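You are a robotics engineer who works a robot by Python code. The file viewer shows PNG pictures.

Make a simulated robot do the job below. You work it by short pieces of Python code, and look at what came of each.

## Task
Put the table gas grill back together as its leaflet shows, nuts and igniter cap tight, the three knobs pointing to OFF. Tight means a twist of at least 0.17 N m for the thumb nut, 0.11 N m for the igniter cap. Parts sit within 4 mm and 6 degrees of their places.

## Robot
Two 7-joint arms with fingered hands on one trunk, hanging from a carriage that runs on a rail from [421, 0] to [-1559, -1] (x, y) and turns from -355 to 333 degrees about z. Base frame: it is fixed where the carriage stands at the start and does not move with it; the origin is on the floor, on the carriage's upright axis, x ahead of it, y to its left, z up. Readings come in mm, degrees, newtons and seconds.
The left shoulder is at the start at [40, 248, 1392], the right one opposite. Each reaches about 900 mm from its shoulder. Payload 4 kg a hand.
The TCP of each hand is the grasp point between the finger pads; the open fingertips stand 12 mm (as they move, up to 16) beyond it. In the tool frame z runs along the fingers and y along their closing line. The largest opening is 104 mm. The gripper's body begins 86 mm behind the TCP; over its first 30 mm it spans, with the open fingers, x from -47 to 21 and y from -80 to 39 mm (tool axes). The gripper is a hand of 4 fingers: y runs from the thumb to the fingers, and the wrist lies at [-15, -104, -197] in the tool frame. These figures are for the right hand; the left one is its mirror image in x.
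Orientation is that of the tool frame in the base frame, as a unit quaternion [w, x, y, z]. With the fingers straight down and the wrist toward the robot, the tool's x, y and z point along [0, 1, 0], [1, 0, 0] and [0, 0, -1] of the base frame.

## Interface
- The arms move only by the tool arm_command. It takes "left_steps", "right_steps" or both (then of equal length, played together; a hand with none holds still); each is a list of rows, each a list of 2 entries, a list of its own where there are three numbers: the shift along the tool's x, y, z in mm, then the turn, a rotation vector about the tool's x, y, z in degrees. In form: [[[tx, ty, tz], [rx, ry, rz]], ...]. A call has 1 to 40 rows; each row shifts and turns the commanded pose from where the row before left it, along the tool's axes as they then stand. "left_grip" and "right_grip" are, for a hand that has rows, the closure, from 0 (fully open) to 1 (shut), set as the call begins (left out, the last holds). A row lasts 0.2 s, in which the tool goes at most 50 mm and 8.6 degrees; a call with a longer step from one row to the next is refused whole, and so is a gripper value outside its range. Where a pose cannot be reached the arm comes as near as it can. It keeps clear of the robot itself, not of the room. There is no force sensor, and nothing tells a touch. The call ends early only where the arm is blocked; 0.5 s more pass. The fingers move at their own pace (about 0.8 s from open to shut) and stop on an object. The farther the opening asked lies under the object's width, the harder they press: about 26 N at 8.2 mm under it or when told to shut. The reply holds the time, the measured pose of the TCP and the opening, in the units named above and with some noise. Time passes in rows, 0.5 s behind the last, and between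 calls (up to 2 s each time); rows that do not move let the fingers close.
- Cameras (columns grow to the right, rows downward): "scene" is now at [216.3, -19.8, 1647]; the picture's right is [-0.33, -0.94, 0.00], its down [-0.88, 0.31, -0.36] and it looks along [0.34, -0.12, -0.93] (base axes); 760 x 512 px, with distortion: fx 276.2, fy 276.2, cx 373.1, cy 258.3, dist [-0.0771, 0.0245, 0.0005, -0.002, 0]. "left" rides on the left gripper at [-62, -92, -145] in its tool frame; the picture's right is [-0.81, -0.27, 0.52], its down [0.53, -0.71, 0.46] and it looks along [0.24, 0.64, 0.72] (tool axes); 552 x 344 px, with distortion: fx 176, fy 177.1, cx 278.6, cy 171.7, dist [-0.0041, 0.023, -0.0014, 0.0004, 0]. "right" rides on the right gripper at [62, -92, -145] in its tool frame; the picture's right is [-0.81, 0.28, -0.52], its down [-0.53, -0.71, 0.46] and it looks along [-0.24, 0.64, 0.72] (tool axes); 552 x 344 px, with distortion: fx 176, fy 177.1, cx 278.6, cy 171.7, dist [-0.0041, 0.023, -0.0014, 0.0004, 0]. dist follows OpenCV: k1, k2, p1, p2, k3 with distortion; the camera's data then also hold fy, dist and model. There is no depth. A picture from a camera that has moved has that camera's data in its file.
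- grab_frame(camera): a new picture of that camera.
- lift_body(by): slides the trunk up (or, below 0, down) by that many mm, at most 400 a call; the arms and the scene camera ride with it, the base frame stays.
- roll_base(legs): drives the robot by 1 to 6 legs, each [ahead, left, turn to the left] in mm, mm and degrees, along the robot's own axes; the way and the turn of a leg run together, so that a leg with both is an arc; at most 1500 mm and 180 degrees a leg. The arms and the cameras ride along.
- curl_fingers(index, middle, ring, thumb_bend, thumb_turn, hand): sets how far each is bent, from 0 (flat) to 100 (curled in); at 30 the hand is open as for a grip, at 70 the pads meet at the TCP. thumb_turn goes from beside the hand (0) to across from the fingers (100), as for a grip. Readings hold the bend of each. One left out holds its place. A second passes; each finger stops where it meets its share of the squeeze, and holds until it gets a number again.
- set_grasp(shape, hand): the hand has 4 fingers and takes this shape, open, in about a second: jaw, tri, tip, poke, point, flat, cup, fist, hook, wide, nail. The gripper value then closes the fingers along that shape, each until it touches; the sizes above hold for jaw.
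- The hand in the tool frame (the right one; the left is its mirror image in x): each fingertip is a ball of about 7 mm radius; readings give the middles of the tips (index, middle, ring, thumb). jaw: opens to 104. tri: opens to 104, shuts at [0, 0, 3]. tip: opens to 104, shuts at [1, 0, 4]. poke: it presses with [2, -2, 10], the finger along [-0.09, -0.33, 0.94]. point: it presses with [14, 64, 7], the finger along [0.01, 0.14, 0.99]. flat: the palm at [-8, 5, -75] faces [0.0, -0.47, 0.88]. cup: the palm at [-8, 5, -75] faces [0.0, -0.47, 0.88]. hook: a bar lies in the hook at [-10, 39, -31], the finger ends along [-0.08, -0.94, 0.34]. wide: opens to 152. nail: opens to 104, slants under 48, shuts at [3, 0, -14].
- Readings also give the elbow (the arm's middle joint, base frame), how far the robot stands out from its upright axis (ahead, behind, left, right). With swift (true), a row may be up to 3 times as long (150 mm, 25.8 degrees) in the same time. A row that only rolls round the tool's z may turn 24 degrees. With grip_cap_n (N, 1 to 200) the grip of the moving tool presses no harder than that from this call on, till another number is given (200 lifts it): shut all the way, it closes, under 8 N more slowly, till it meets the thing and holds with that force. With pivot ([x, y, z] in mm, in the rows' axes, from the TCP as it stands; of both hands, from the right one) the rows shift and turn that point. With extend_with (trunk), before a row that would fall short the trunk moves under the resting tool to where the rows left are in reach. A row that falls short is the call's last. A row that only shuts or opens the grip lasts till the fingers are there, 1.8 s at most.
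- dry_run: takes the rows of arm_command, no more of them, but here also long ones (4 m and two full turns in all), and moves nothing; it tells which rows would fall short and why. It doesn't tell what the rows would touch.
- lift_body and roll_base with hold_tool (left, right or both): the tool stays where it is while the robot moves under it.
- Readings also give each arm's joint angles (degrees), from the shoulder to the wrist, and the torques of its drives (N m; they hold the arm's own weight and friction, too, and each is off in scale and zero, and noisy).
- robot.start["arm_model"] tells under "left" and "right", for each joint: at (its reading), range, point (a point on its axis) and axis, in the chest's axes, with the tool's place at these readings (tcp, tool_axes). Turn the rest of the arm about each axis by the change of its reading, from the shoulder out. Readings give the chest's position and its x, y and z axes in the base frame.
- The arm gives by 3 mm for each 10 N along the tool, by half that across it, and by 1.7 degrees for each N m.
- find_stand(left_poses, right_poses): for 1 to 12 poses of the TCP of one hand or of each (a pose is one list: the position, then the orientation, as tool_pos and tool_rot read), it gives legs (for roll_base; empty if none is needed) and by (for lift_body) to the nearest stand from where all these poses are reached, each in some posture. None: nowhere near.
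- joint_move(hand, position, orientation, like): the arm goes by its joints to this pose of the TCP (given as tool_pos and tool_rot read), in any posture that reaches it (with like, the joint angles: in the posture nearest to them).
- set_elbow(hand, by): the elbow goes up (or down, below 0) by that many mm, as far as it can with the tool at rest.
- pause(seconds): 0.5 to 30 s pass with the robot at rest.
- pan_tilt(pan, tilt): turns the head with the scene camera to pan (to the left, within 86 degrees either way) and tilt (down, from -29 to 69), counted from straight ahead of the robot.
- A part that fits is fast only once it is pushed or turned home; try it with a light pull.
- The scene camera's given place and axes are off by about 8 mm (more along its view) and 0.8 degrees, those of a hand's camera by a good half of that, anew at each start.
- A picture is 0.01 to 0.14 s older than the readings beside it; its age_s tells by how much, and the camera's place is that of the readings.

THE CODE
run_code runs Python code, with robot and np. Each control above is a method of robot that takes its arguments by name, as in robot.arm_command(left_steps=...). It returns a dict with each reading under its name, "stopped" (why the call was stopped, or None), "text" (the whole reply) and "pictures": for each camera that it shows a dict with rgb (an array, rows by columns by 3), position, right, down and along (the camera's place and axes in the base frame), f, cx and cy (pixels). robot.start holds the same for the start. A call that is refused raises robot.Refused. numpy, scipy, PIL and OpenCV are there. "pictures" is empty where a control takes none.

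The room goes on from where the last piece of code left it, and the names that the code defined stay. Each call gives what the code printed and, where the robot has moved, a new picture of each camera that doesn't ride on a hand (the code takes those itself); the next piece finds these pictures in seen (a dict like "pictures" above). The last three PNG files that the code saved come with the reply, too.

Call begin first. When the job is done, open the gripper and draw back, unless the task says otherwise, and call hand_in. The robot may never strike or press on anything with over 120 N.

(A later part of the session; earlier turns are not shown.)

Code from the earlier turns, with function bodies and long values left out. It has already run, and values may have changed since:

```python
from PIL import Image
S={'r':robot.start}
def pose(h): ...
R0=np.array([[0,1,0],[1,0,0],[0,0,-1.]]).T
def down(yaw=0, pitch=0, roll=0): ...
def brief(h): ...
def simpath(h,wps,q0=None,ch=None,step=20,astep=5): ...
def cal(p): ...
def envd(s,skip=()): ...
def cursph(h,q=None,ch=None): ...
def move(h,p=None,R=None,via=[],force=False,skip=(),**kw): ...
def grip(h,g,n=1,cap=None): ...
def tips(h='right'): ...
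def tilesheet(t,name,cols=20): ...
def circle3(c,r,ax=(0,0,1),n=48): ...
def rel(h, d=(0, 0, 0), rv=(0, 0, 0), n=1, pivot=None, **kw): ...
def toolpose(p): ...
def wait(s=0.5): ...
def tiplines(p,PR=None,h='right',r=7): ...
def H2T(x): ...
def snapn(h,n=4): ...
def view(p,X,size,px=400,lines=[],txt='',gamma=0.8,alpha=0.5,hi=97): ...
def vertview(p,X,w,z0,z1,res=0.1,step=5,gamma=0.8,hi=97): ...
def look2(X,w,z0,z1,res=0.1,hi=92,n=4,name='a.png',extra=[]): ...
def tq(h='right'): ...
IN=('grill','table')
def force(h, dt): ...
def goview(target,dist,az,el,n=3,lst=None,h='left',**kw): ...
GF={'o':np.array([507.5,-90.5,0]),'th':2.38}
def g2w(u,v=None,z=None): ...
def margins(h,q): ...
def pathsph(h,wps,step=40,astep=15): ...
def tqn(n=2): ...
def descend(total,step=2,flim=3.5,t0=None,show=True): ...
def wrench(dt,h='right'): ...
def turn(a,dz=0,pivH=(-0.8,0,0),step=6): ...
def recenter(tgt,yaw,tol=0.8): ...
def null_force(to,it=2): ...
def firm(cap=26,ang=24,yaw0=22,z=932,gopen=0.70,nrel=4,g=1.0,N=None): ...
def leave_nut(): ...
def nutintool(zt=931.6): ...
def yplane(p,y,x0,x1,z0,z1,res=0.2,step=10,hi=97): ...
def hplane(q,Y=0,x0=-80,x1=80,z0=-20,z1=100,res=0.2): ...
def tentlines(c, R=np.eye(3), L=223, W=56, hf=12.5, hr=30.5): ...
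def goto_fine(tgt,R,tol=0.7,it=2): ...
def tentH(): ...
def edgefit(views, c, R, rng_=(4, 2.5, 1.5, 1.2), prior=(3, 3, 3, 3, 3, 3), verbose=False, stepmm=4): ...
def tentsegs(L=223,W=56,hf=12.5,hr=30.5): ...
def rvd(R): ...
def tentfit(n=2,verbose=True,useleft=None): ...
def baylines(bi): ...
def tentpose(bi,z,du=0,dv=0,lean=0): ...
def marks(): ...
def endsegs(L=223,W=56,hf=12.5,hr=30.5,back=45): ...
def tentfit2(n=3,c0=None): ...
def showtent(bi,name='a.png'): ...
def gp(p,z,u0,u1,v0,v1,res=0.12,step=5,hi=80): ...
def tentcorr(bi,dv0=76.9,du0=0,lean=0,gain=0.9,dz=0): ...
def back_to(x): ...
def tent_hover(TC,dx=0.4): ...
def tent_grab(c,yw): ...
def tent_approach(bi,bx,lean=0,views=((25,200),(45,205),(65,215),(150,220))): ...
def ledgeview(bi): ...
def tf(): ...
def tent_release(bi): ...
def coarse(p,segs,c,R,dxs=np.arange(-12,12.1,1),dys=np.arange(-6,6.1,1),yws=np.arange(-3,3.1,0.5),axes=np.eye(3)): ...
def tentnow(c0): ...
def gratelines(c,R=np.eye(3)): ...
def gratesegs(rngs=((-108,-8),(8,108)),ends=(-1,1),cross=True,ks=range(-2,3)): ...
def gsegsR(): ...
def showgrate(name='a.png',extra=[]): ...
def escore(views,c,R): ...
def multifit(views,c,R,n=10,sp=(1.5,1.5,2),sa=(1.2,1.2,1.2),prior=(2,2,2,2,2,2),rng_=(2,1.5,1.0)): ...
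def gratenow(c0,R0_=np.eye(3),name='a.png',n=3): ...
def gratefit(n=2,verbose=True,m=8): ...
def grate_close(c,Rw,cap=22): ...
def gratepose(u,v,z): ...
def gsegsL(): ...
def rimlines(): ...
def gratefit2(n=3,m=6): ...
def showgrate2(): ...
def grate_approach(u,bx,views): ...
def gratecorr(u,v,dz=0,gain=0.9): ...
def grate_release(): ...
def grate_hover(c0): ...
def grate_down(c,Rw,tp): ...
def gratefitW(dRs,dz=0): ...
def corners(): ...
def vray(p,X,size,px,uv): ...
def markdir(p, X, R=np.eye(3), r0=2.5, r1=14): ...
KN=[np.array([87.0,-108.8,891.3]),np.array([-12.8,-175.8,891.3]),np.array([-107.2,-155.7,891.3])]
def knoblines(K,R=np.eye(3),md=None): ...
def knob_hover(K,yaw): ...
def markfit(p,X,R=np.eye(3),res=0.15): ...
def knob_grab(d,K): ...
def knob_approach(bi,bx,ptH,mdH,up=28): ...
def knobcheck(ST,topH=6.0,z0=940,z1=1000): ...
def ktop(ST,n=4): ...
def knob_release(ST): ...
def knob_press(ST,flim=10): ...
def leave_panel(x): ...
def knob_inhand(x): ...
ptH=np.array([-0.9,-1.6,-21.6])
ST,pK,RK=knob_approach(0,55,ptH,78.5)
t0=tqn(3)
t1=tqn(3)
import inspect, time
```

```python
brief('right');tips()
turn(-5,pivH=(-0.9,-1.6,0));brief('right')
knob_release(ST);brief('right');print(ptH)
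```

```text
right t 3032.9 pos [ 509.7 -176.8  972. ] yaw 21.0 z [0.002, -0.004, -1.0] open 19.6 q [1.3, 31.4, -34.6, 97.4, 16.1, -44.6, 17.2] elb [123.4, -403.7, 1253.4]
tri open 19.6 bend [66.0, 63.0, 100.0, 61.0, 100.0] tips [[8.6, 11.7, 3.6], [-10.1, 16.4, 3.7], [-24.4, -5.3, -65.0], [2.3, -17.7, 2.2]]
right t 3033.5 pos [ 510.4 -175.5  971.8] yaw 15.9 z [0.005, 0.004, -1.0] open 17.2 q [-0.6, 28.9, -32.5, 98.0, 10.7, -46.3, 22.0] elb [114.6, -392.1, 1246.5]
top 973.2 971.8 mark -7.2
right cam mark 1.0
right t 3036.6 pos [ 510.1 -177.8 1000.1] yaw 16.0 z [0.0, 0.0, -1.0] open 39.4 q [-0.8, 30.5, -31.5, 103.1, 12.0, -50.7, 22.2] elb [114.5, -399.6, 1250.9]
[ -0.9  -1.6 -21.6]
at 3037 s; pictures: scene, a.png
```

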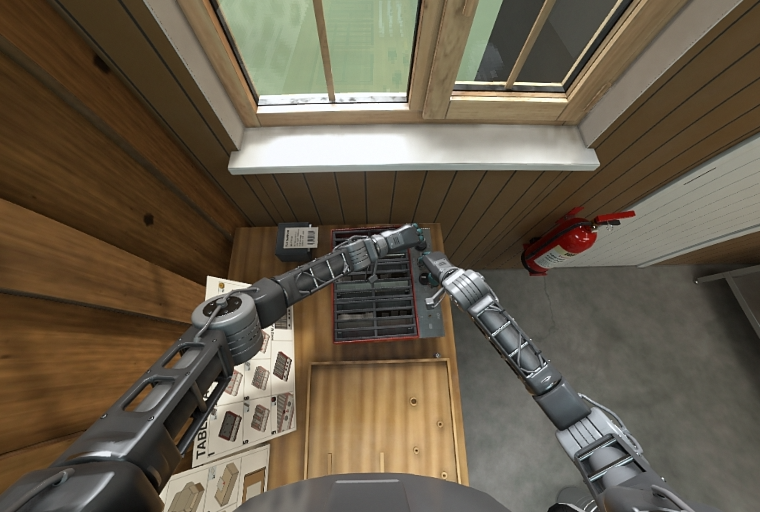

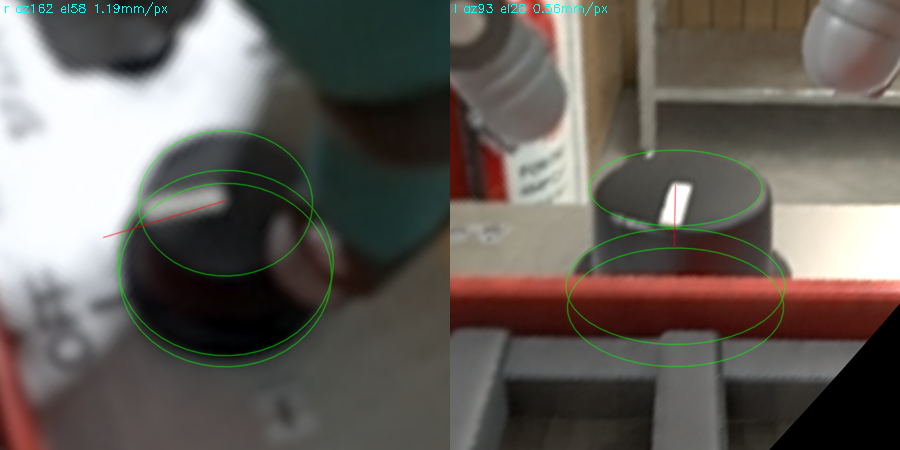

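```python
grip('right',0.55,n=2)
R=down(10);G=np.r_[ST[:2],973]+R@H2T([0.8,0,-5.8]);print(G)
move('right',G+[0,0,28],R,skip=IN,step=10,quiet=True);print(goto_fine(G+[0,0,28],R,tol=1,it=2));tips()
rel('right',[0,0,-16],n=3);rel('right',[0,0,-1.5]);t0=tqn(2);dn,F=descend(10.5,3.5,4,t0);wait();brief('right')
T=look2(np.r_[ST[:2],968],70,945,990,res=0.16,name=None);tilesheet(T,'a.png')
```

```text
[ 512.  -179.2  967.2]
[-0.3  0.4 -0.3]
tri open 44.5 bend [52.0, 52.0, 95.0, 53.0, 100.0] tips [[7.9, 30.0, 4.4], [-8.9, 29.9, 4.3], [-25.3, -6.6, -55.7], [0.7, -30.4, 3.0]]
4:z975.6 F[-0.4 -0.5  0.2] | 7:z970.8 F[ 0.3 -0.  -0.6] | 10:z967.3 F[-0.6 -0.4  0.9]
right t 3042.7 pos [ 512.2 -179.5  967.5] yaw 9.8 z [0.003, 0.0, -1.0] open 44.5 q [-2.1, 25.6, -30.4, 97.4, 4.7, -48.2, 27.4] elb [106.6, -373.0, 1239.8]
at 3043 s; pictures: scene, a.png
```

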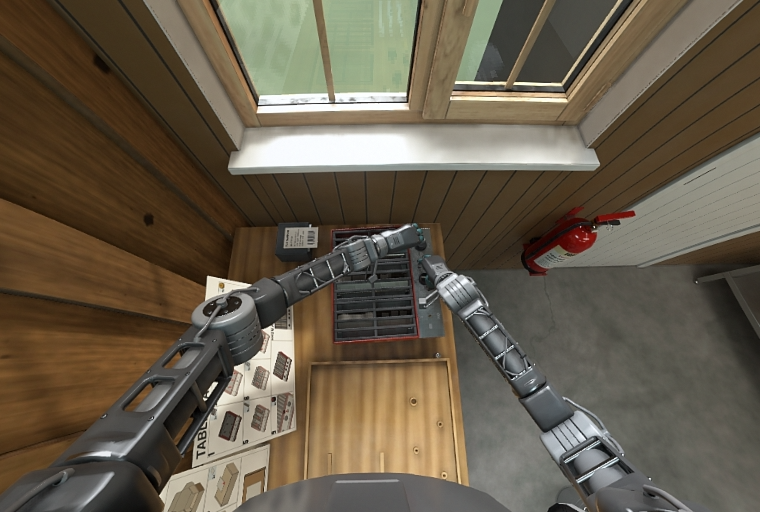

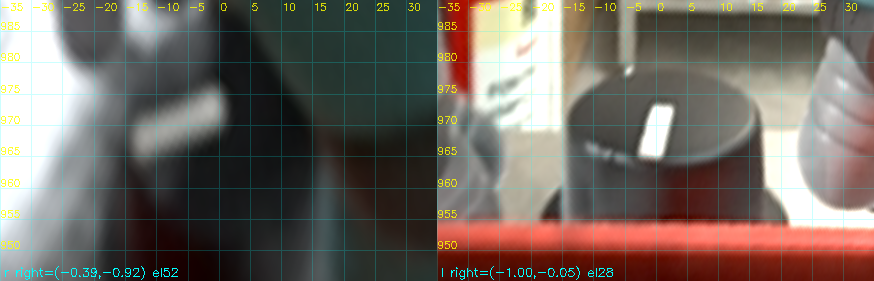

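```python
grip('right',1,cap=5);grip('right',1,cap=10);tips();print(ktop(ST,2));t0=tqn(2)
for i in range(4):
    rel('right',[0,0,2.5]);F=force('right',tq()-t0);print(pose('right')[0],F,S['r']['right_opening'],ktop(ST,2))
    if F[2]<-9: break
tips()
T=look2(np.r_[ST[:2],968],70,945,1000,res=0.16,name=None);tilesheet(T,'a.png')
```

```text
tri open 22.8 bend [62.0, 62.0, 100.0, 59.0, 100.0] tips [[8.0, 17.9, 3.5], [-8.5, 16.7, 3.7], [-24.7, -5.2, -63.2], [0.3, -22.9, 3.6]]
top 973.2 972.1 mark -7.9
[ 512.1 -178.   968.2] [-1.   0.9 -2.6] 22.4 top 973.2 972.4 mark -6.9
[ 512.2 -177.8  970.1] [ 0.8  0.8 -6.9] 22.4 top 973.2 972.4 mark -7.7
[ 513.2 -178.1  974.6] [-0.2  0.2 -1.8] 23.1 top 973.0 971.2 mark 175.7
[ 512.5 -177.9  976.7] [-0.3 -0.1 -1.2] 21.8 top 974.7 973.9 mark 175.3
tri open 21.8 bend [63.0, 62.0, 100.0, 59.0, 100.0] tips [[9.2, 15.7, 4.0], [-8.8, 17.1, 4.6], [-24.7, -3.5, -64.8], [-1.4, -22.7, 3.2]]
at 3052 s; pictures: scene, a.png
```

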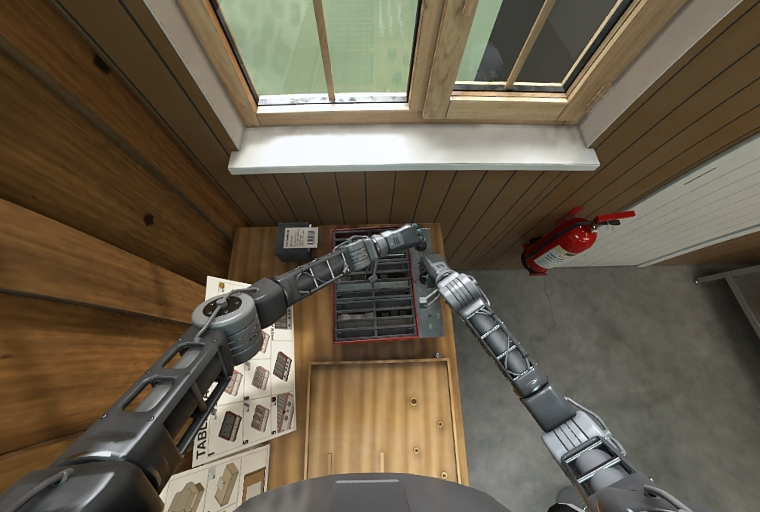

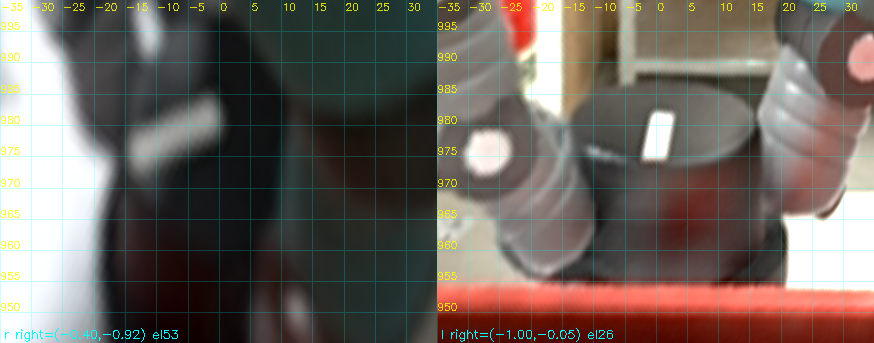

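```python
def kmark(z,n=4):
    wait();pl=cal(snapn('left',n));pr=cal(snapn('right',n));K=np.r_[ST[:2],z];out=[]
    for q in(pl,pr):
        a,Kn=markfit(q,K);dd=Kn-q['position'];t=(ST[:2]-q['position'][:2])@dd[:2]/(dd[:2]@dd[:2]);out.append('top %.1f mark %.1f'%((q['position']+dd*t)[2],a-GF['th']-90))
    S['pl'],S['pr']=pl,pr
    return out
print(kmark(982));P,R=toolpose(S['pr']);pv=R0@R.T@(np.r_[ST[:2],P[2]]-P);print(pv)
t0=tqn(2);turn(4,pivH=pv);print(wrench(tq()-t0),kmark(982));brief('right')
turn(3,pivH=pv);print(wrench(tq()-t0),kmark(982));brief('right');tips()
T=look2(np.r_[ST[:2],968],70,945,1000,res=0.16,name=None);tilesheet(T,'a.png')
```

```text
['top 981.8 mark -7.0', 'top 982.2 mark -5.9']
[-1.5 -1.2  0. ]
[ 0.2  2.3 -0.3 -0.4 -0.1 -0.3] ['top 982.7 mark -1.0', 'top 983.7 mark -3.0']
right t 3053.7 pos [ 511.6 -177.7  977.8] yaw 13.8 z [0.001, 0.002, -1.0] open 21.4 q [-1.0, 28.3, -31.4, 99.0, 9.3, -48.1, 23.8] elb [112.9, -387.2, 1246.9]
[ 1.   3.7 -1.1 -0.6  0.  -0.2] ['top 982.6 mark -0.1', 'top 982.5 mark -2.9']
right t 3055.0 pos [ 511.4 -177.8  977.5] yaw 16.5 z [0.002, 0.003, -1.0] open 22.5 q [-0.2, 29.7, -32.4, 98.7, 12.3, -46.8, 21.2] elb [114.8, -395.9, 1249.8]
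tri open 22.5 bend [63.0, 63.0, 100.0, 59.0, 100.0] tips [[9.1, 16.0, 4.1], [-9.0, 15.8, 4.2], [-24.7, -3.5, -64.8], [-0.4, -20.5, 3.0]]
at 3055 s; pictures: scene, a.png
```

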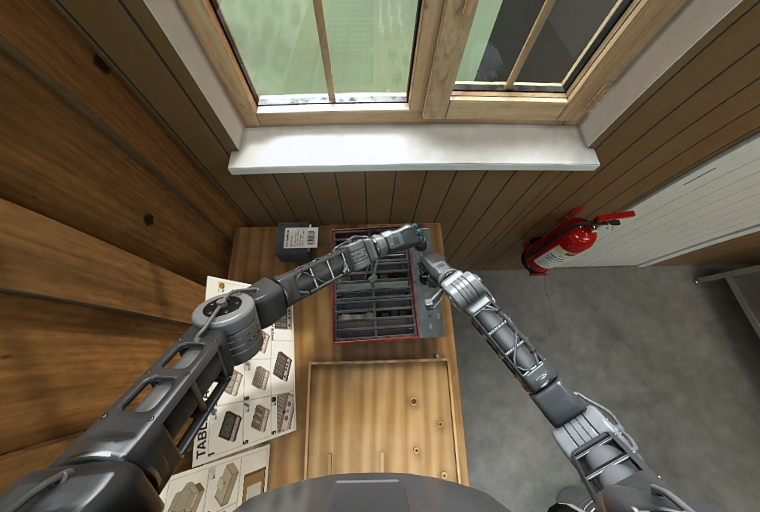

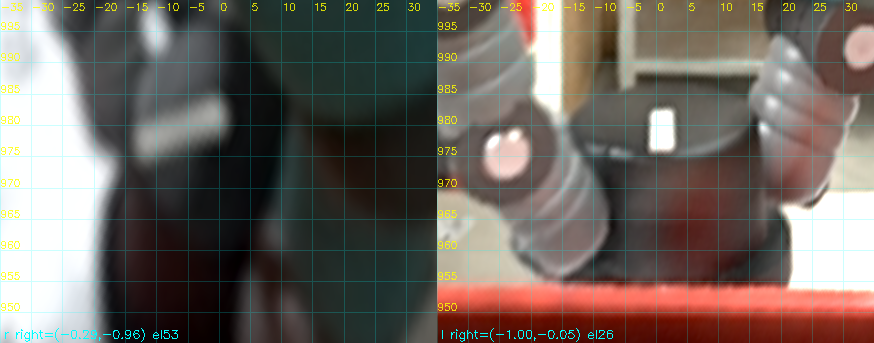

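```python
rel('right',[0.2,0.6,-1.5]);t1=tqn(2);print(wrench(t1-t0),kmark(981,2))
for i in range(5):
    rel('right',[0,0,-2]);w=wrench(tq()-t1);P=pose('right')[0];print(P,w,S['r']['right_opening'],kmark(max(973,P[2]+5.3),2))
    if w[2]>3.5: break
tips();T=look2(np.r_[ST[:2],968],70,945,1000,res=0.16,name=None);tilesheet(T,'a.png')
```

```text
[-1.4  1.7  0.8 -0.2 -0.2 -0.2] ['top 980.7 mark 2.0', 'top 980.8 mark 0.3']
[ 511.2 -178.3  973.6] [-0.4 -0.6 -0.2  0.1 -0.  -0. ] 21.3 ['top 978.5 mark 2.3', 'top 980.2 mark 2.0']
[ 513.1 -177.4  972.8] [-1.8 -0.3  1.1  0.  -0.  -0. ] 20.2 ['top 976.0 mark 1.8', 'top 979.0 mark 1.2']
[ 513.5 -177.8  969.2] [-0.7 -0.3  0.6  0.   0.1  0. ] 20.0 ['top 974.1 mark 1.6', 'top 976.8 mark 1.6']
[ 512.7 -177.4  968.7] [ 0.2 -0.4  0.3  0.   0.1  0. ] 21.8 ['top 972.6 mark -0.6', 'top 974.1 mark -1.7']
[ 512.1 -176.6  967.4] [ 1.  -0.3  1.4  0.1  0.1  0.1] 21.7 ['top 972.7 mark 0.0', 'top 973.0 mark 1.6']
tri open 21.7 bend [64.0, 64.0, 100.0, 59.0, 100.0] tips [[7.7, 14.9, 2.8], [-9.3, 14.3, 4.5], [-24.7, -3.5, -64.8], [0.6, -22.1, 2.9]]
at 3063 s; pictures: scene, a.png
```

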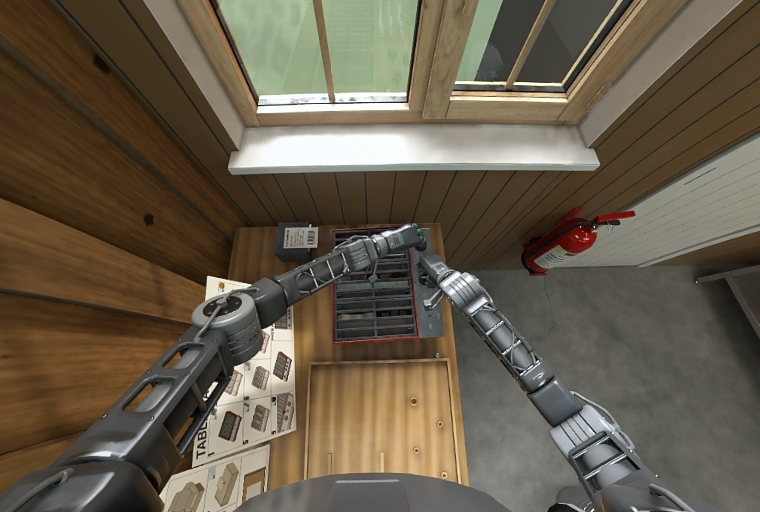

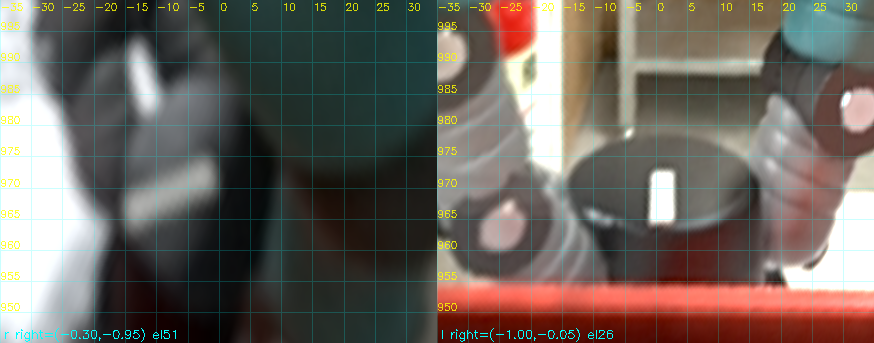

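```python
knob_release(ST);knob_press(ST,flim=10);brief('right')
pr=cal(snapn('right',3));pl=cal(snapn('left',3));K=np.r_[ST[:2],973];print('right cam mark %.1f'%(markfit(pr,K)[0]-GF['th']-90))
tilesheet([view(q,K-[0,0,8],80,450,knoblines(K,md=GF['th']+90),hi=98) for q in(pr,pl)],'a.png')
```

```text
top 973.1 971.8 mark -0.3
right cam mark 6.3
tri open 3.4 bend [69.0, 69.0, 95.0, 69.0, 100.0] tips [[8.7, 9.3, 4.1], [-8.9, 8.8, 4.6], [-25.4, -8.1, -56.0], [0.2, -9.6, 3.2]]
2:z989.7 F[-0.4 -0.2  0.6] | 4:z988.4 F[-0.8 -0.4  1.1] | 6:z986.8 F[-0.4 -0.2  0.6] | 8:z985.8 F[1.7 0.9 0.7] | 10:z985.8 F[0.4 0.4 4.8] | 12:z984.8 F[0.7 0.3 7.4] | 14:z984.9 F[-3.3 -0.4 11. ]
top 973.3 971.8 mark -0.1
right t 3078.1 pos [ 508.9 -181.3 1017.4] yaw 17.0 z [0.001, 0.002, -1.0] open 41.6 q [-0.5, 32.8, -31.5, 106.0, 14.2, -52.2, 22.0] elb [115.9, -412.2, 1259.9]
right cam mark 2.2
at 3078 s; pictures: scene, a.png
```

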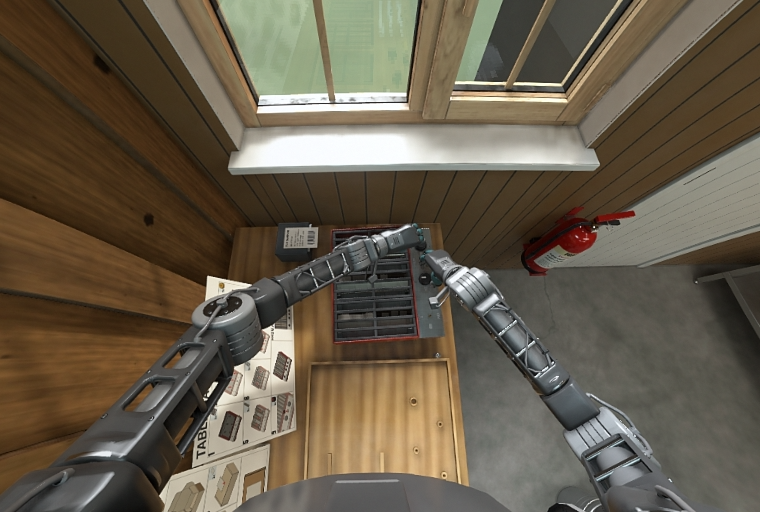

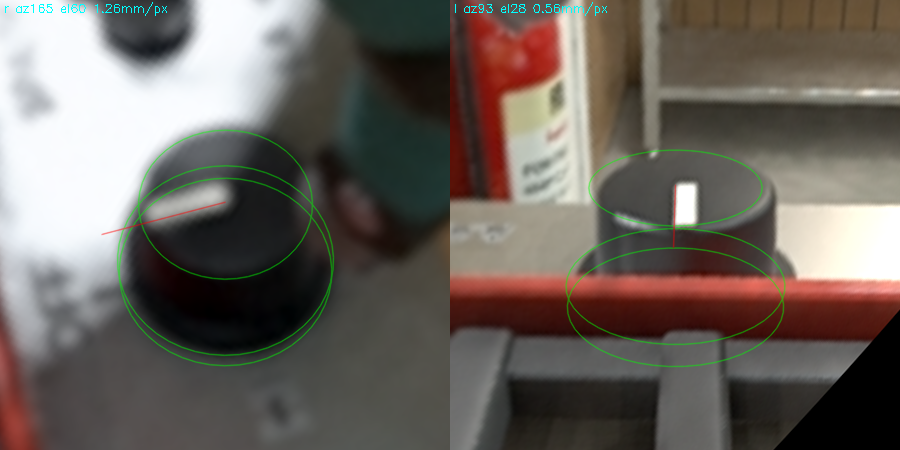

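```python
def knob_pulltest(ST,yaw=12,off=(-1,0,0)):
    grip('right',0.55,n=2);R=down(yaw);G=np.r_[ST[:2],973]+R@H2T([0.8,0,-5.8])+np.array(off)
    move('right',G+[0,0,28],R,skip=IN,step=10,quiet=True);goto_fine(G+[0,0,28],R,tol=1,it=2)
    rel('right',[0,0,-16],n=3);rel('right',[0,0,-1.5]);t0=tqn(2);dn,F=descend(10.5,3.5,4,t0)
    grip('right',1,cap=5);grip('right',1,cap=8);print(ktop(ST,2));t0=tqn(2);up=0
    for i in range(3):
        rel('right',[0,0,1.2]);up+=1.2;F=force('right',tqn(2)-t0);print(pose('right')[0],F,S['r']['right_opening'],ktop(ST,2))
        if F[2]<-2.2: break
    rel('right',[0,0,-up-1]);knob_release(ST)
knob_pulltest(ST)
```

```text
4:z972.4 F[-0.8 -0.6  0.8] | 7:z970.9 F[-0.1 -0.1  0.5] | 10:z967.9 F[-0.9 -0.5  1.1]
top 973.1 972.3 mark 0.0
[ 510.1 -179.8  969.4] [ 0.1  0.  -2. ] 25.1 top 973.2 972.4 mark -0.5
[ 510.  -179.6  969.8] [-0.4 -0.1 -2.1] 23.5 top 973.2 972.4 mark -0.1
[ 510.2 -178.8  969.1] [-0.5 -0.4 -4.3] 23.4 top 973.3 972.4 mark 0.1
top 973.2 971.8 mark 0.0
right cam mark -0.8
at 3096 s; pictures: scene, a.png
```

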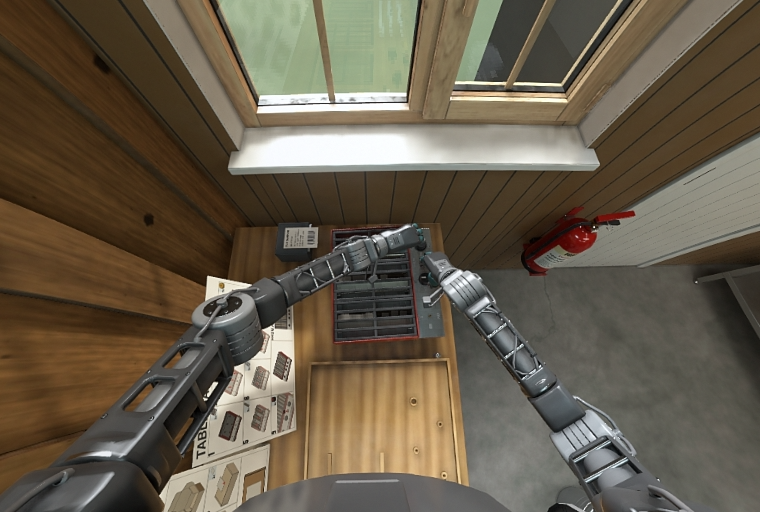

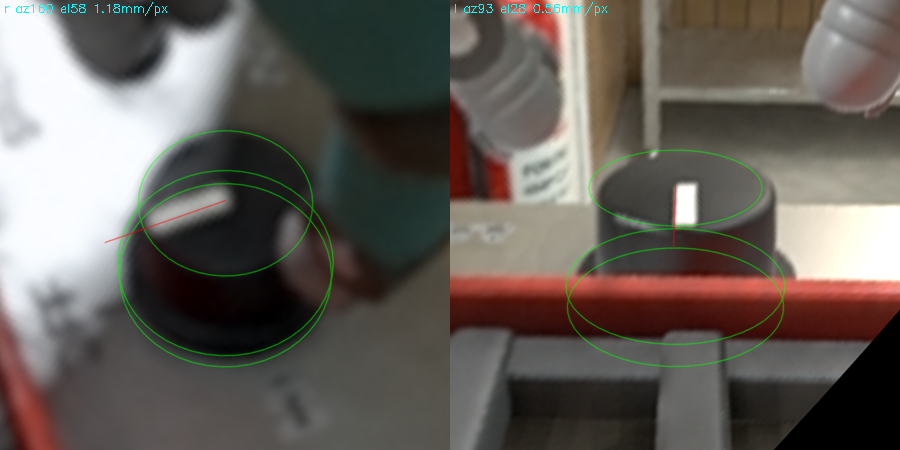

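```python
leave_panel(-550);brief('right');brief('left')
grip('right',0.55,n=2);tips()
K=KN[2];d=knob_hover(K,25);brief('right')
```

```text
left t 3099.4 pos [ 630.5 -153.5 1089.5] yaw -89.2 z [0.534, -0.504, -0.679] open 0.0 q [47.5, 12.0, -86.2, 61.4, 23.9, 14.9, 2.8] elb [338.7, 281.5, 1319.6]
left t 3103.5 pos [ 596.   170.5 1218.5] yaw -5.0 z [0.255, -0.02, -0.967] open 0.0 q [4.7, 14.7, -15.3, 121.7, 1.6, -71.7, 17.7] elb [155.4, 321.5, 1227.4]
chest [-549.4, -0.8, 1539.6]
right t 3107.0 pos [-107.5 -288.6 1080.6] yaw 0.0 z [-0.001, 0.001, -1.0] open 40.2 q [-10.4, 41.2, -15.4, 118.0, 16.1, -60.3, 33.3] elb [-531.2, -455.0, 1289.3]
left t 3107.0 pos [  -8.6  170.  1219.2] yaw -5.0 z [0.257, -0.02, -0.966] open 0.0 q [4.7, 14.6, -15.3, 121.6, 1.6, -71.5, 17.7] elb [-452.3, 320.6, 1224.9]
tri open 45.9 bend [52.0, 52.0, 95.0, 53.0, 100.0] tips [[7.7, 30.2, 4.1], [-9.9, 31.4, 3.5], [-25.5, -6.1, -55.3], [-0.1, -31.1, 3.1]]
seen [ 1.1 -1.4  0. ] score 2.1 mark 118.5 todo [ -0.   -1.  -28.2]
right t 3112.7 pos [-105.8 -156.5  913.6] yaw 24.7 z [-0.002, 0.001, -1.0] open 45.9 q [2.5, 26.9, -38.2, 86.5, 15.6, -36.2, 12.8] elb [-473.9, -383.1, 1239.9]
at 3113 s; pictures: scene, a.png
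```

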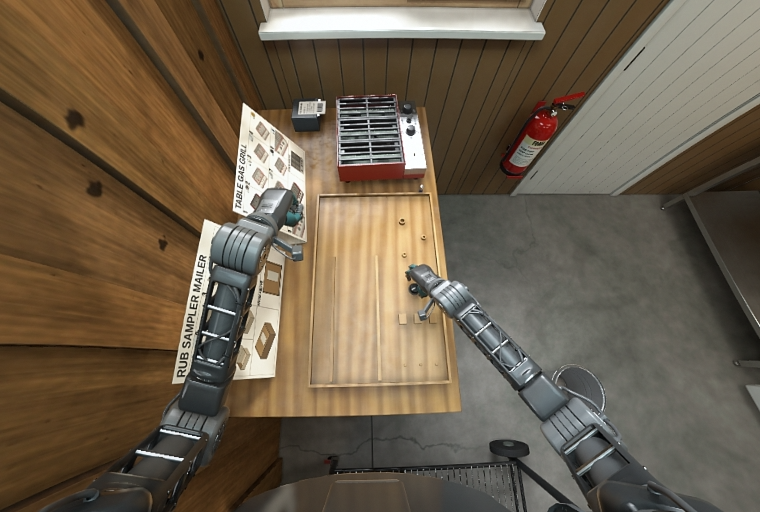

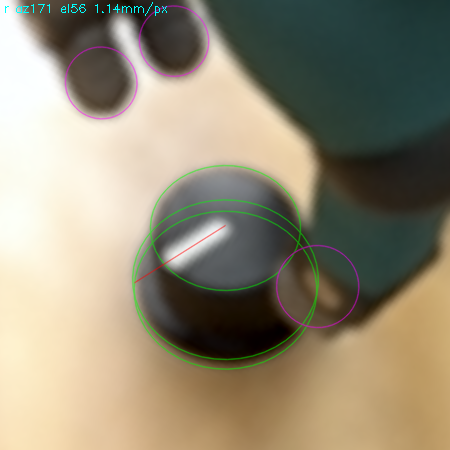

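```python
knob_grab(d,K);knob_inhand(-100)
```

```text
4:z892.1 F[-0.4 -0.7  0.9] | 7:z888.8 F[ 0.5  0.3 -1.1] | 10:z886.8 F[-1.7 -0.8  2.3]
mark 120.44650473872096 knob in H [-0.5 -0.8  4.4]
tri open 25.1 bend [62.0, 62.0, 100.0, 59.0, 100.0] tips [[8.8, 17.0, 3.5], [-9.2, 17.6, 4.0], [-24.8, -3.8, -64.9], [0.2, -21.6, 3.3]]
tri open 23.7 bend [62.0, 62.0, 100.0, 59.0, 100.0] tips [[8.6, 16.8, 4.0], [-9.2, 17.6, 4.0], [-24.7, -4.0, -66.0], [0.2, -21.6, 3.3]]
(np.float64(93.70547208667412), array([-1. , -0.5,  5.8]))
at 3132 s; pictures: scene, a.png
```

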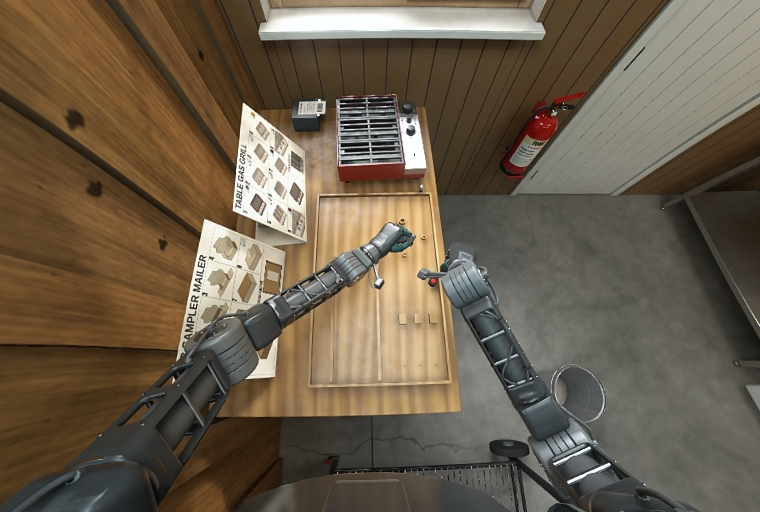

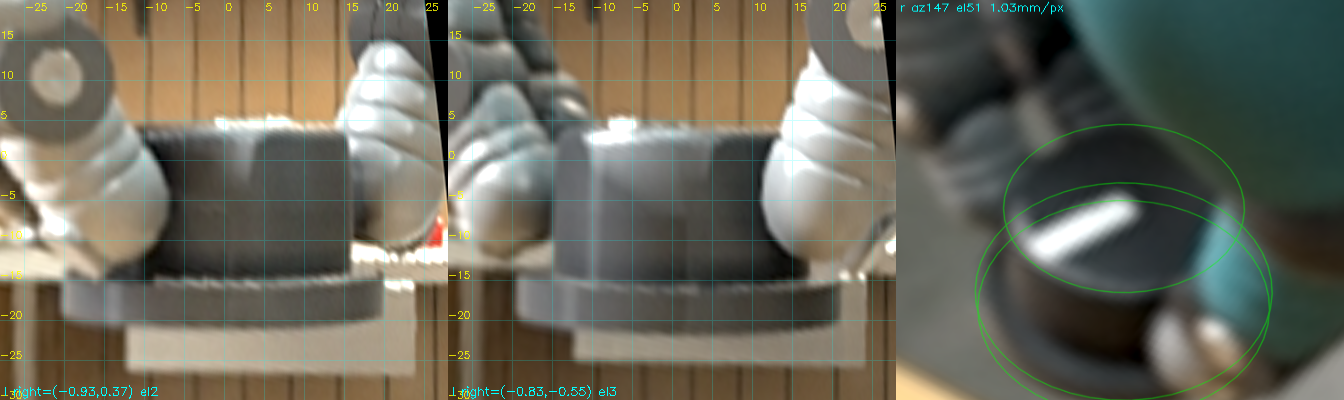

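```python
ptH=np.array([-0.2,-0.8,-20.3]);mdH=93.7
ST,pK,RK=knob_approach(-1,-55,ptH,mdH);print(ST,pK);brief('right')
print(knobcheck(ST,topH=4.4,z0=945,z1=1020));tips()
```

```text
left t 3134.5 pos [  14.7 -130.2 1089.7] yaw -28.1 z [0.271, -0.645, -0.715] open 0.0 q [29.9, 12.8, -62.1, 69.9, 37.7, 1.5, 16.5] elb [-335.9, 289.9, 1265.9]
left t 3137.6 pos [ -10.3  170.9 1219.4] yaw -4.9 z [0.26, -0.02, -0.965] open 0.0 q [4.3, 13.6, -14.7, 121.6, 1.2, -71.3, 16.8] elb [-452.0, 316.4, 1226.7]
chest [-56.0, -0.4, 1539.0]
[ 394.9 -184.2  961. ] [ 395.1 -183.4 1009.3]
right t 3149.5 pos [ 394.8 -182.4 1008.6] yaw -1.8 z [-0.003, 0.006, -1.0] open 25.1 q [-4.3, 24.4, -28.1, 105.7, -2.8, -59.3, 39.0] elb [-13.8, -368.8, 1236.1]
tcp [ 395.3 -182.7 1008.6] mark error r,l ['1.1', '1.8'] top z 1013.0
[1.1, 1.8]
tri open 25.1 bend [62.0, 61.0, 100.0, 59.0, 100.0] tips [[8.8, 17.3, 4.0], [-8.1, 17.4, 3.7], [-24.7, -4.0, -66.0], [0.1, -20.9, 2.5]]
at 3150 s; pictures: scene, a.png
```

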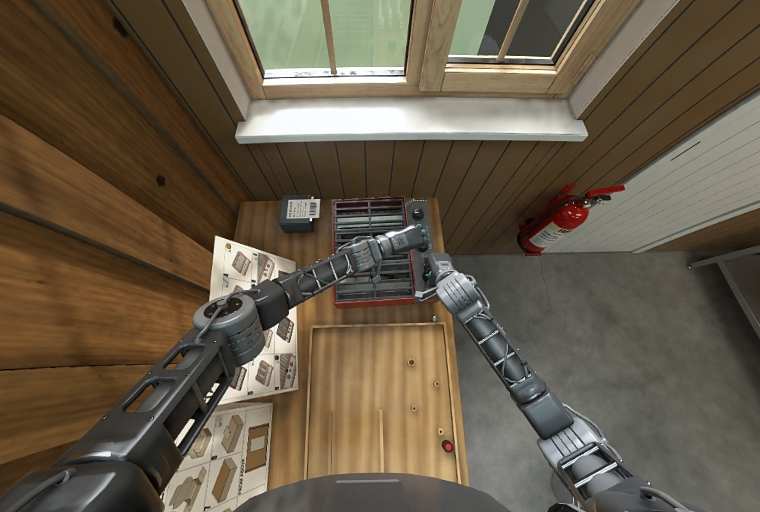

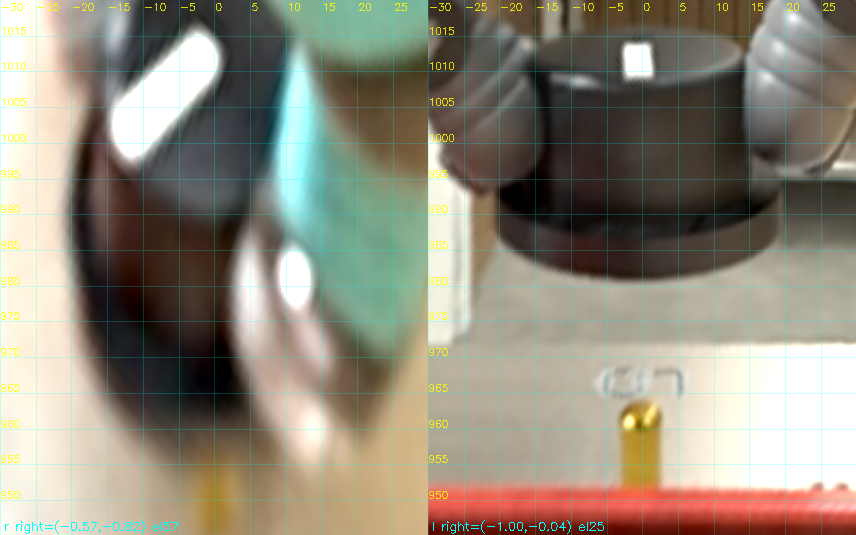

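```python
rel('right',[-0.3,-0.3,-20],rv=[0,0,-1],n=4);goto_fine(pK+[-0.3,0.2,-22],down(-2.3),tol=0.6,it=2);print(knobcheck(ST,topH=4.4,z0=945,z1=1000));rel('right',[0,0,-1]);t1=tqn(2)
for i in range(9):
    rel('right',[0,0,-2]);w=wrench(tq()-t1);P=pose('right')[0];print(P,w,S['r']['right_opening'],kmark(max(973,P[2]+4.4),1)[0])
    if w[2]>3.5 or np.linalg.norm(w[:2])>6: break
tips();T=look2(np.r_[ST[:2],968],70,945,1000,res=0.16,name=None);tilesheet(T,'b.png')
```

```text
tcp [ 395.8 -182.9  987.2] mark error r,l ['-0.2', '0.7'] top z 991.6
[-0.2, 0.7]
[ 395.  -183.6  983.7] [-0.7  0.3  0.4  0.  -0.   0. ] 24.3 top 989.0 mark 0.3
[ 395.  -183.6  982.8] [-0.8 -0.4  0.5  0.1 -0.   0.1] 24.3 top 986.9 mark 0.6
[ 394.8 -182.6  980.1] [-0.7 -0.6 -0.   0.1 -0.1  0.1] 24.3 top 984.9 mark -0.0
[ 393.9 -182.9  978.3] [-0.7 -0.7  0.3  0.1 -0.   0.1] 24.3 top 982.9 mark 0.4
[ 395.5 -183.8  977.6] [-0.4  0.1  0.1  0.  -0.1 -0. ] 24.3 top 981.3 mark -0.2
[ 394.6 -183.7  974.5] [-1.1 -0.4  0.8  0.1 -0.   0.1] 24.7 top 979.0 mark -0.6
[ 395.4 -183.4  971.7] [-1.3 -1.3  1.2  0.3 -0.1  0.2] 24.7 top 976.8 mark -0.5
[ 394.9 -182.9  970.4] [ 0.   0.3 -0.8 -0.  -0.1 -0. ] 24.7 top 975.6 mark 0.4
[ 395.7 -182.9  968.7] [-0.4 -0.4  0.   0.1 -0.1  0.1] 24.7 top 973.5 mark 0.7
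tri open 24.7 bend [62.0, 61.0, 100.0, 59.0, 100.0] tips [[9.2, 17.4, 4.0], [-9.1, 18.4, 3.8], [-24.7, -4.0, -66.0], [-0.4, -21.5, 3.1]]
at 3164 s; pictures: scene, a.png, b.png
```

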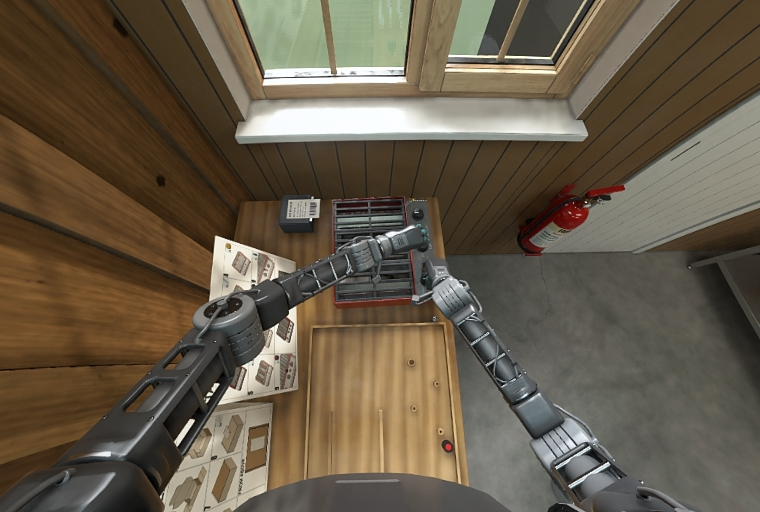

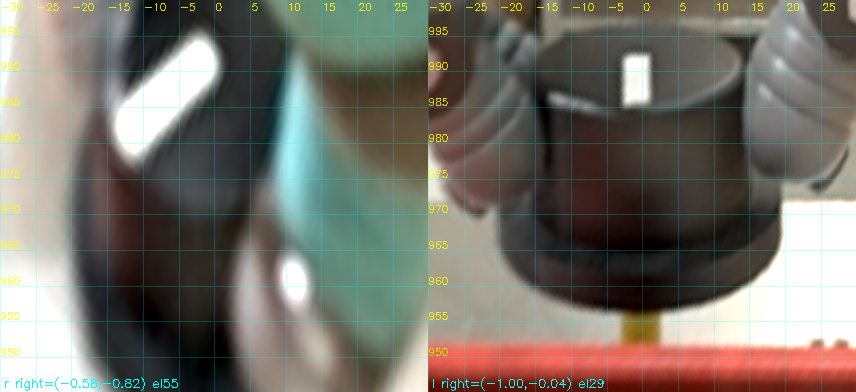

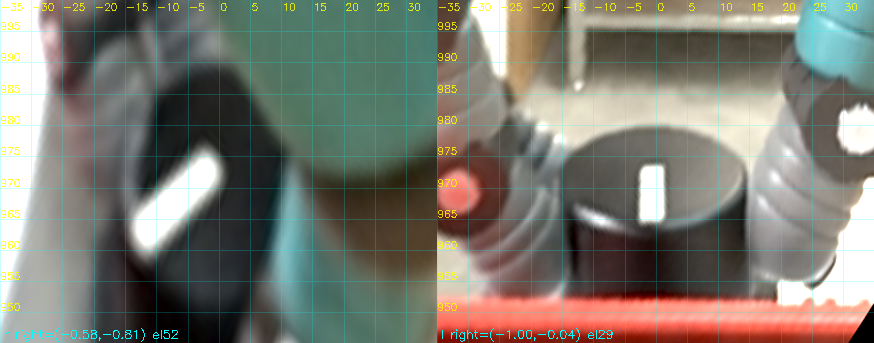

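```python
rel('right',[0,0,-1.5]);print(wrench(tq()-t1),kmark(973,2))
knob_release(ST);knob_press(ST,flim=10);knob_pulltest(ST,yaw=5,off=(0,0,0))
```

```text
[-1.5 -0.6  3.5  0.2  0.   0.2] ['top 973.7 mark 0.3', 'top 974.0 mark 0.1']
top 974.0 973.4 mark 0.0
right cam mark 0.9
tri open 2.8 bend [68.0, 69.0, 95.0, 68.0, 100.0] tips [[9.0, 7.7, 3.6], [-9.1, 7.7, 4.7], [-25.2, -6.5, -55.1], [0.4, -10.1, 3.1]]
2:z988.7 F[-0.4  0.1 -0.1] | 4:z987.8 F[-0.4 -0.1  0.4] | 6:z986.2 F[0.3 0.1 0.7] | 8:z986.1 F[1.  0.5 1.2] | 10:z985.8 F[-0.1  0.1  5.4] | 12:z985.5 F[-1.4  0.9  9.2] | 14:z986.3 F[-1.3 -0.2 11.7]
top 974.0 973.3 mark 0.3
4:z973.6 F[ 0.8  0.1 -1. ] | 7:z971.2 F[ 0.2  0.1 -0.2] | 10:z967.9 F[-0.6 -0.4  1.1]
top 974.2 973.5 mark 0.2
[ 394.1 -184.2  968.3] [ 0.5  0.5 -2.2] 24.2 top 974.0 973.4 mark 0.5
[ 395.  -183.1  968.4] [ 0.2 -1.1 -3.8] 23.6 top 974.2 973.5 mark 0.3
top 974.0 973.3 mark 0.2
right cam mark -0.1
at 3199 s; pictures: scene, a.png
```

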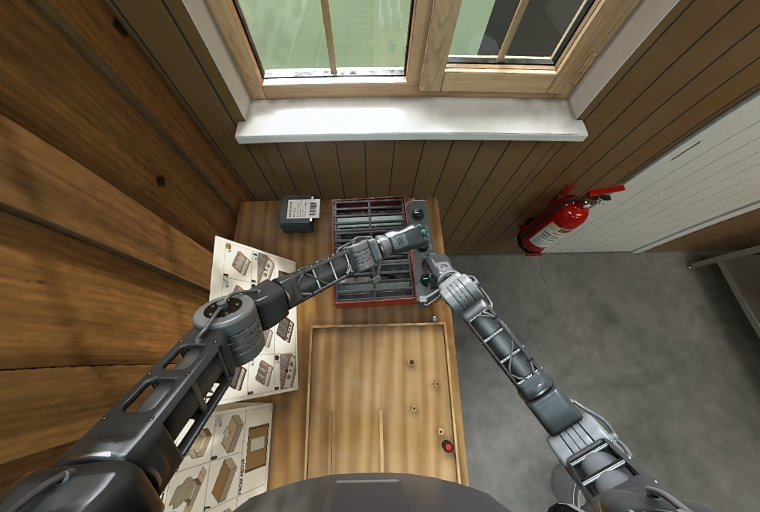

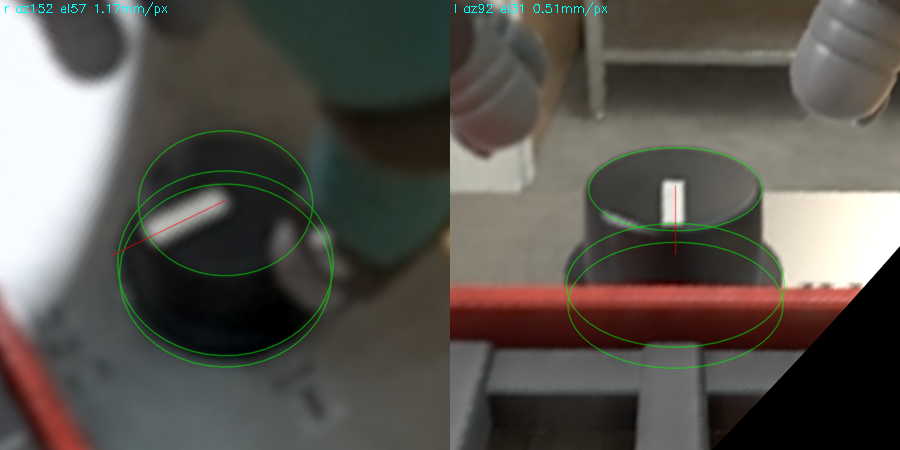

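```python
leave_panel(-170)
B=np.array([286,-212,908.])
for y in (0,30,45,60,75,90):
    o=simpath('right',[(B+[0,0,80],down(y)),(B+[0,0,-2],down(y))]);q=o[-1][0];print(y,np.round(q),margins('right',q).min(),o[-1][2],{k:round(v) for k,v in envd(cursph('right',q)).items()})
```

```text
left t 3203.2 pos [ 512.  -165.1 1091.2] yaw -90.0 z [0.542, -0.504, -0.673] open 0.0 q [46.4, 10.9, -84.7, 61.7, 22.0, 13.7, 2.2] elb [223.4, 277.9, 1317.4]
left t 3206.8 pos [ 483.7  168.9 1219.7] yaw -5.0 z [0.255, -0.022, -0.967] open 0.0 q [4.4, 13.8, -14.9, 121.6, 1.4, -71.6, 17.0] elb [40.2, 317.7, 1224.6]
chest [-169.6, -0.8, 1539.5]
0 [ -2.  22. -29.  86.  -4. -41.  39.] 45.40574946901977 1.1415388832477028e-06 {'table': -23, 'grill': -24, 'sill': 437, 'box': 474, 'rub': 371, 'sill2': 815, 'kettle': 483, 'wallL': 625, 'wallF': 464, 'leaf': 388}
30 [  6.  34. -41.  82.  34. -30.  -2.] 57.175917336987624 1.672425972767103e-05 {'table': -23, 'grill': -26, 'sill': 435, 'box': 461, 'rub': 419, 'sill2': 837, 'kettle': 529, 'wallL': 679, 'wallF': 462, 'leaf': 416}
45 [ 12.  37. -47.  78.  58. -30. -30.] 60.12713567131602 5.0694693842391303e-05 {'table': -23, 'grill': -24, 'sill': 436, 'box': 457, 'rub': 448, 'sill2': 845, 'kettle': 557, 'wallL': 678, 'wallF': 464, 'leaf': 411}
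60 [ 16.  36. -47.  73.  76. -37. -58.] 59.06627055363589 2.1347850574656468e-05 {'table': -23, 'grill': -20, 'sill': 433, 'box': 454, 'rub': 457, 'sill2': 847, 'kettle': 575, 'wallL': 671, 'wallF': 468, 'leaf': 405}
75 [ 20.  33. -47.  67.  83. -47. -77.] 56.48886202494361 1.1671058532865902e-05 {'table': -23, 'grill': -18, 'sill': 416, 'box': 453, 'rub': 450, 'sill2': 847, 'kettle': 593, 'wallL': 666, 'wallF': 461, 'leaf': 399}
90 [ 25.  30. -48.  59.  86. -57. -93.] 53.30106886381998 1.443412716998076e-05 {'table': -23, 'grill': -19, 'sill': 389, 'box': 455, 'rub': 444, 'sill2': 848, 'kettle': 606, 'wallL': 662, 'wallF': 434, 'leaf': 395}
at 3208 s; pictures: scene
```

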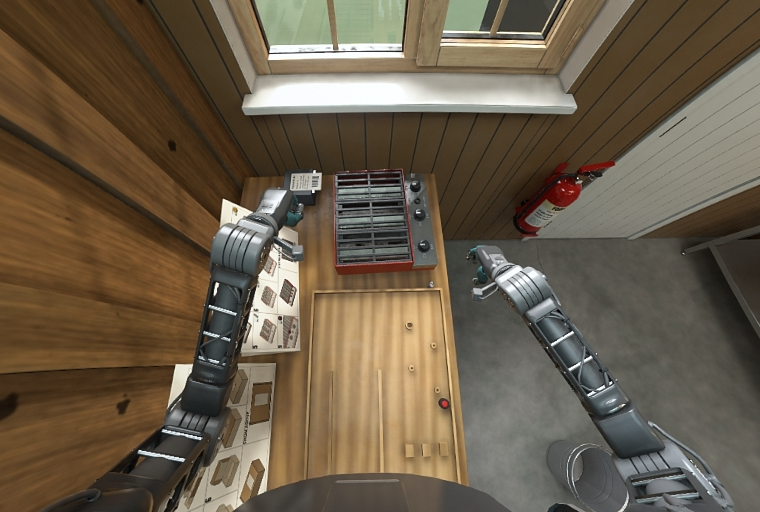

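```python
grip('right',0.70,n=3);tips()
move('right',B+[0,0,120],down(80),skip=('grill',),quiet=True);move('right',B+[0,0,70],down(80),skip=IN,quiet=True)
so=pathsph('right',[(B+[0,0,-4],down(80))])
pl=goview(B+[0,0,-5],190,140,25,so=so,pix=((390,450),(120,220)),daz=15,delv=6,tries=3000);pl=cal(pl);pr=cal(snapn('right',3))
print(pl['position'],pr['position'])
tilesheet([view(q,B-[0,0,15],130,520,[circle3(B,7,np.array([0,0,1.])),circle3(B-[0,0,49],7,np.array([0,0,1.]))],hi=99) for q in(pr,pl)],'a.png')
```

```text
tri open 33.0 bend [58.0, 58.0, 95.0, 57.0, 100.0] tips [[8.5, 22.4, 3.8], [-8.6, 22.7, 3.4], [-25.6, -7.5, -55.5], [-0.4, -24.9, 3.1]]
[ 150.8 -103.6  964.5] [ 207.1 -296.9 1128.1]
at 3218 s; pictures: scene, a.png
```

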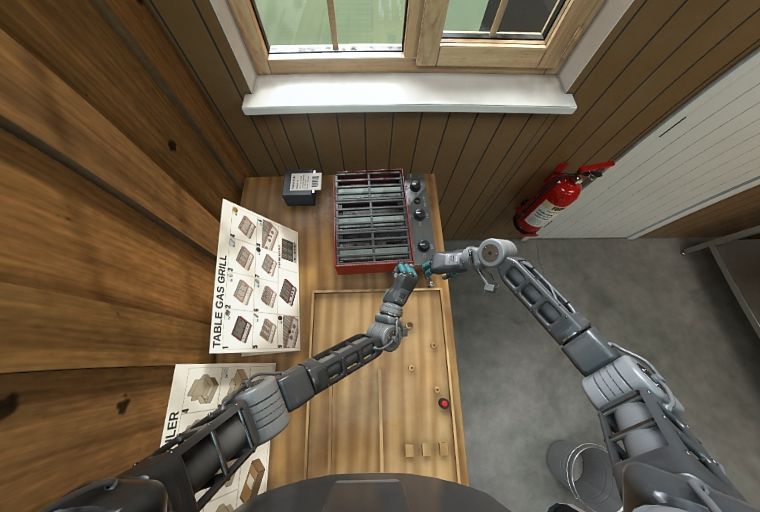

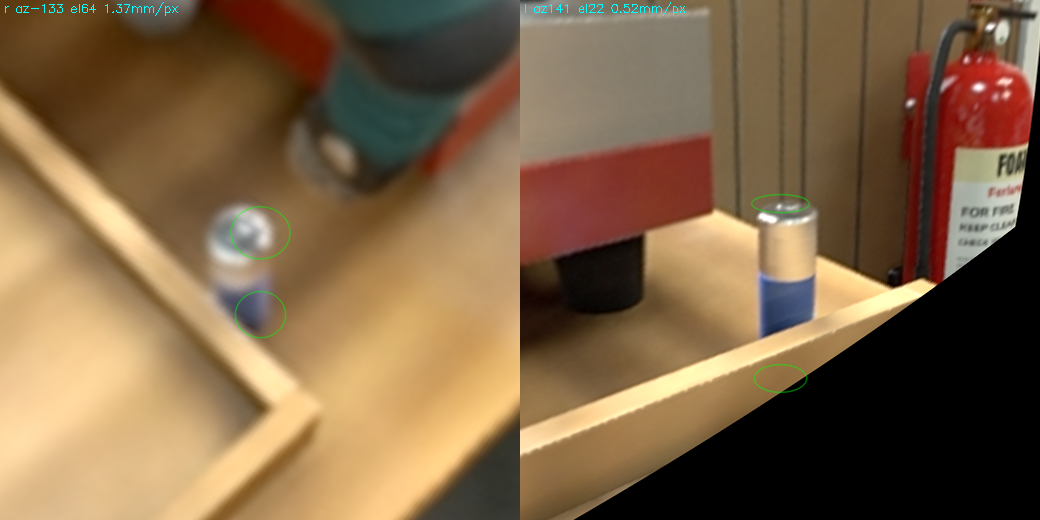

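```python
B=np.array([281.5,-210.5,907.])
tilesheet([vertview(q,B,60,860,925,0.125,hi=99) for q in(pr,pl)],'a.png')
Image.fromarray(view(pr,B+[20,0,20],200,600,[circle3(B,7,np.array([0,0,1.])),(np.array([g2w(-184,-130,948),g2w(-184,-46,948)]),(255,0,0))]+tiplines(pr,toolpose(pr)),hi=99)).save('b.png')
```

```text
at 3218 s; pictures: a.png, b.png
```

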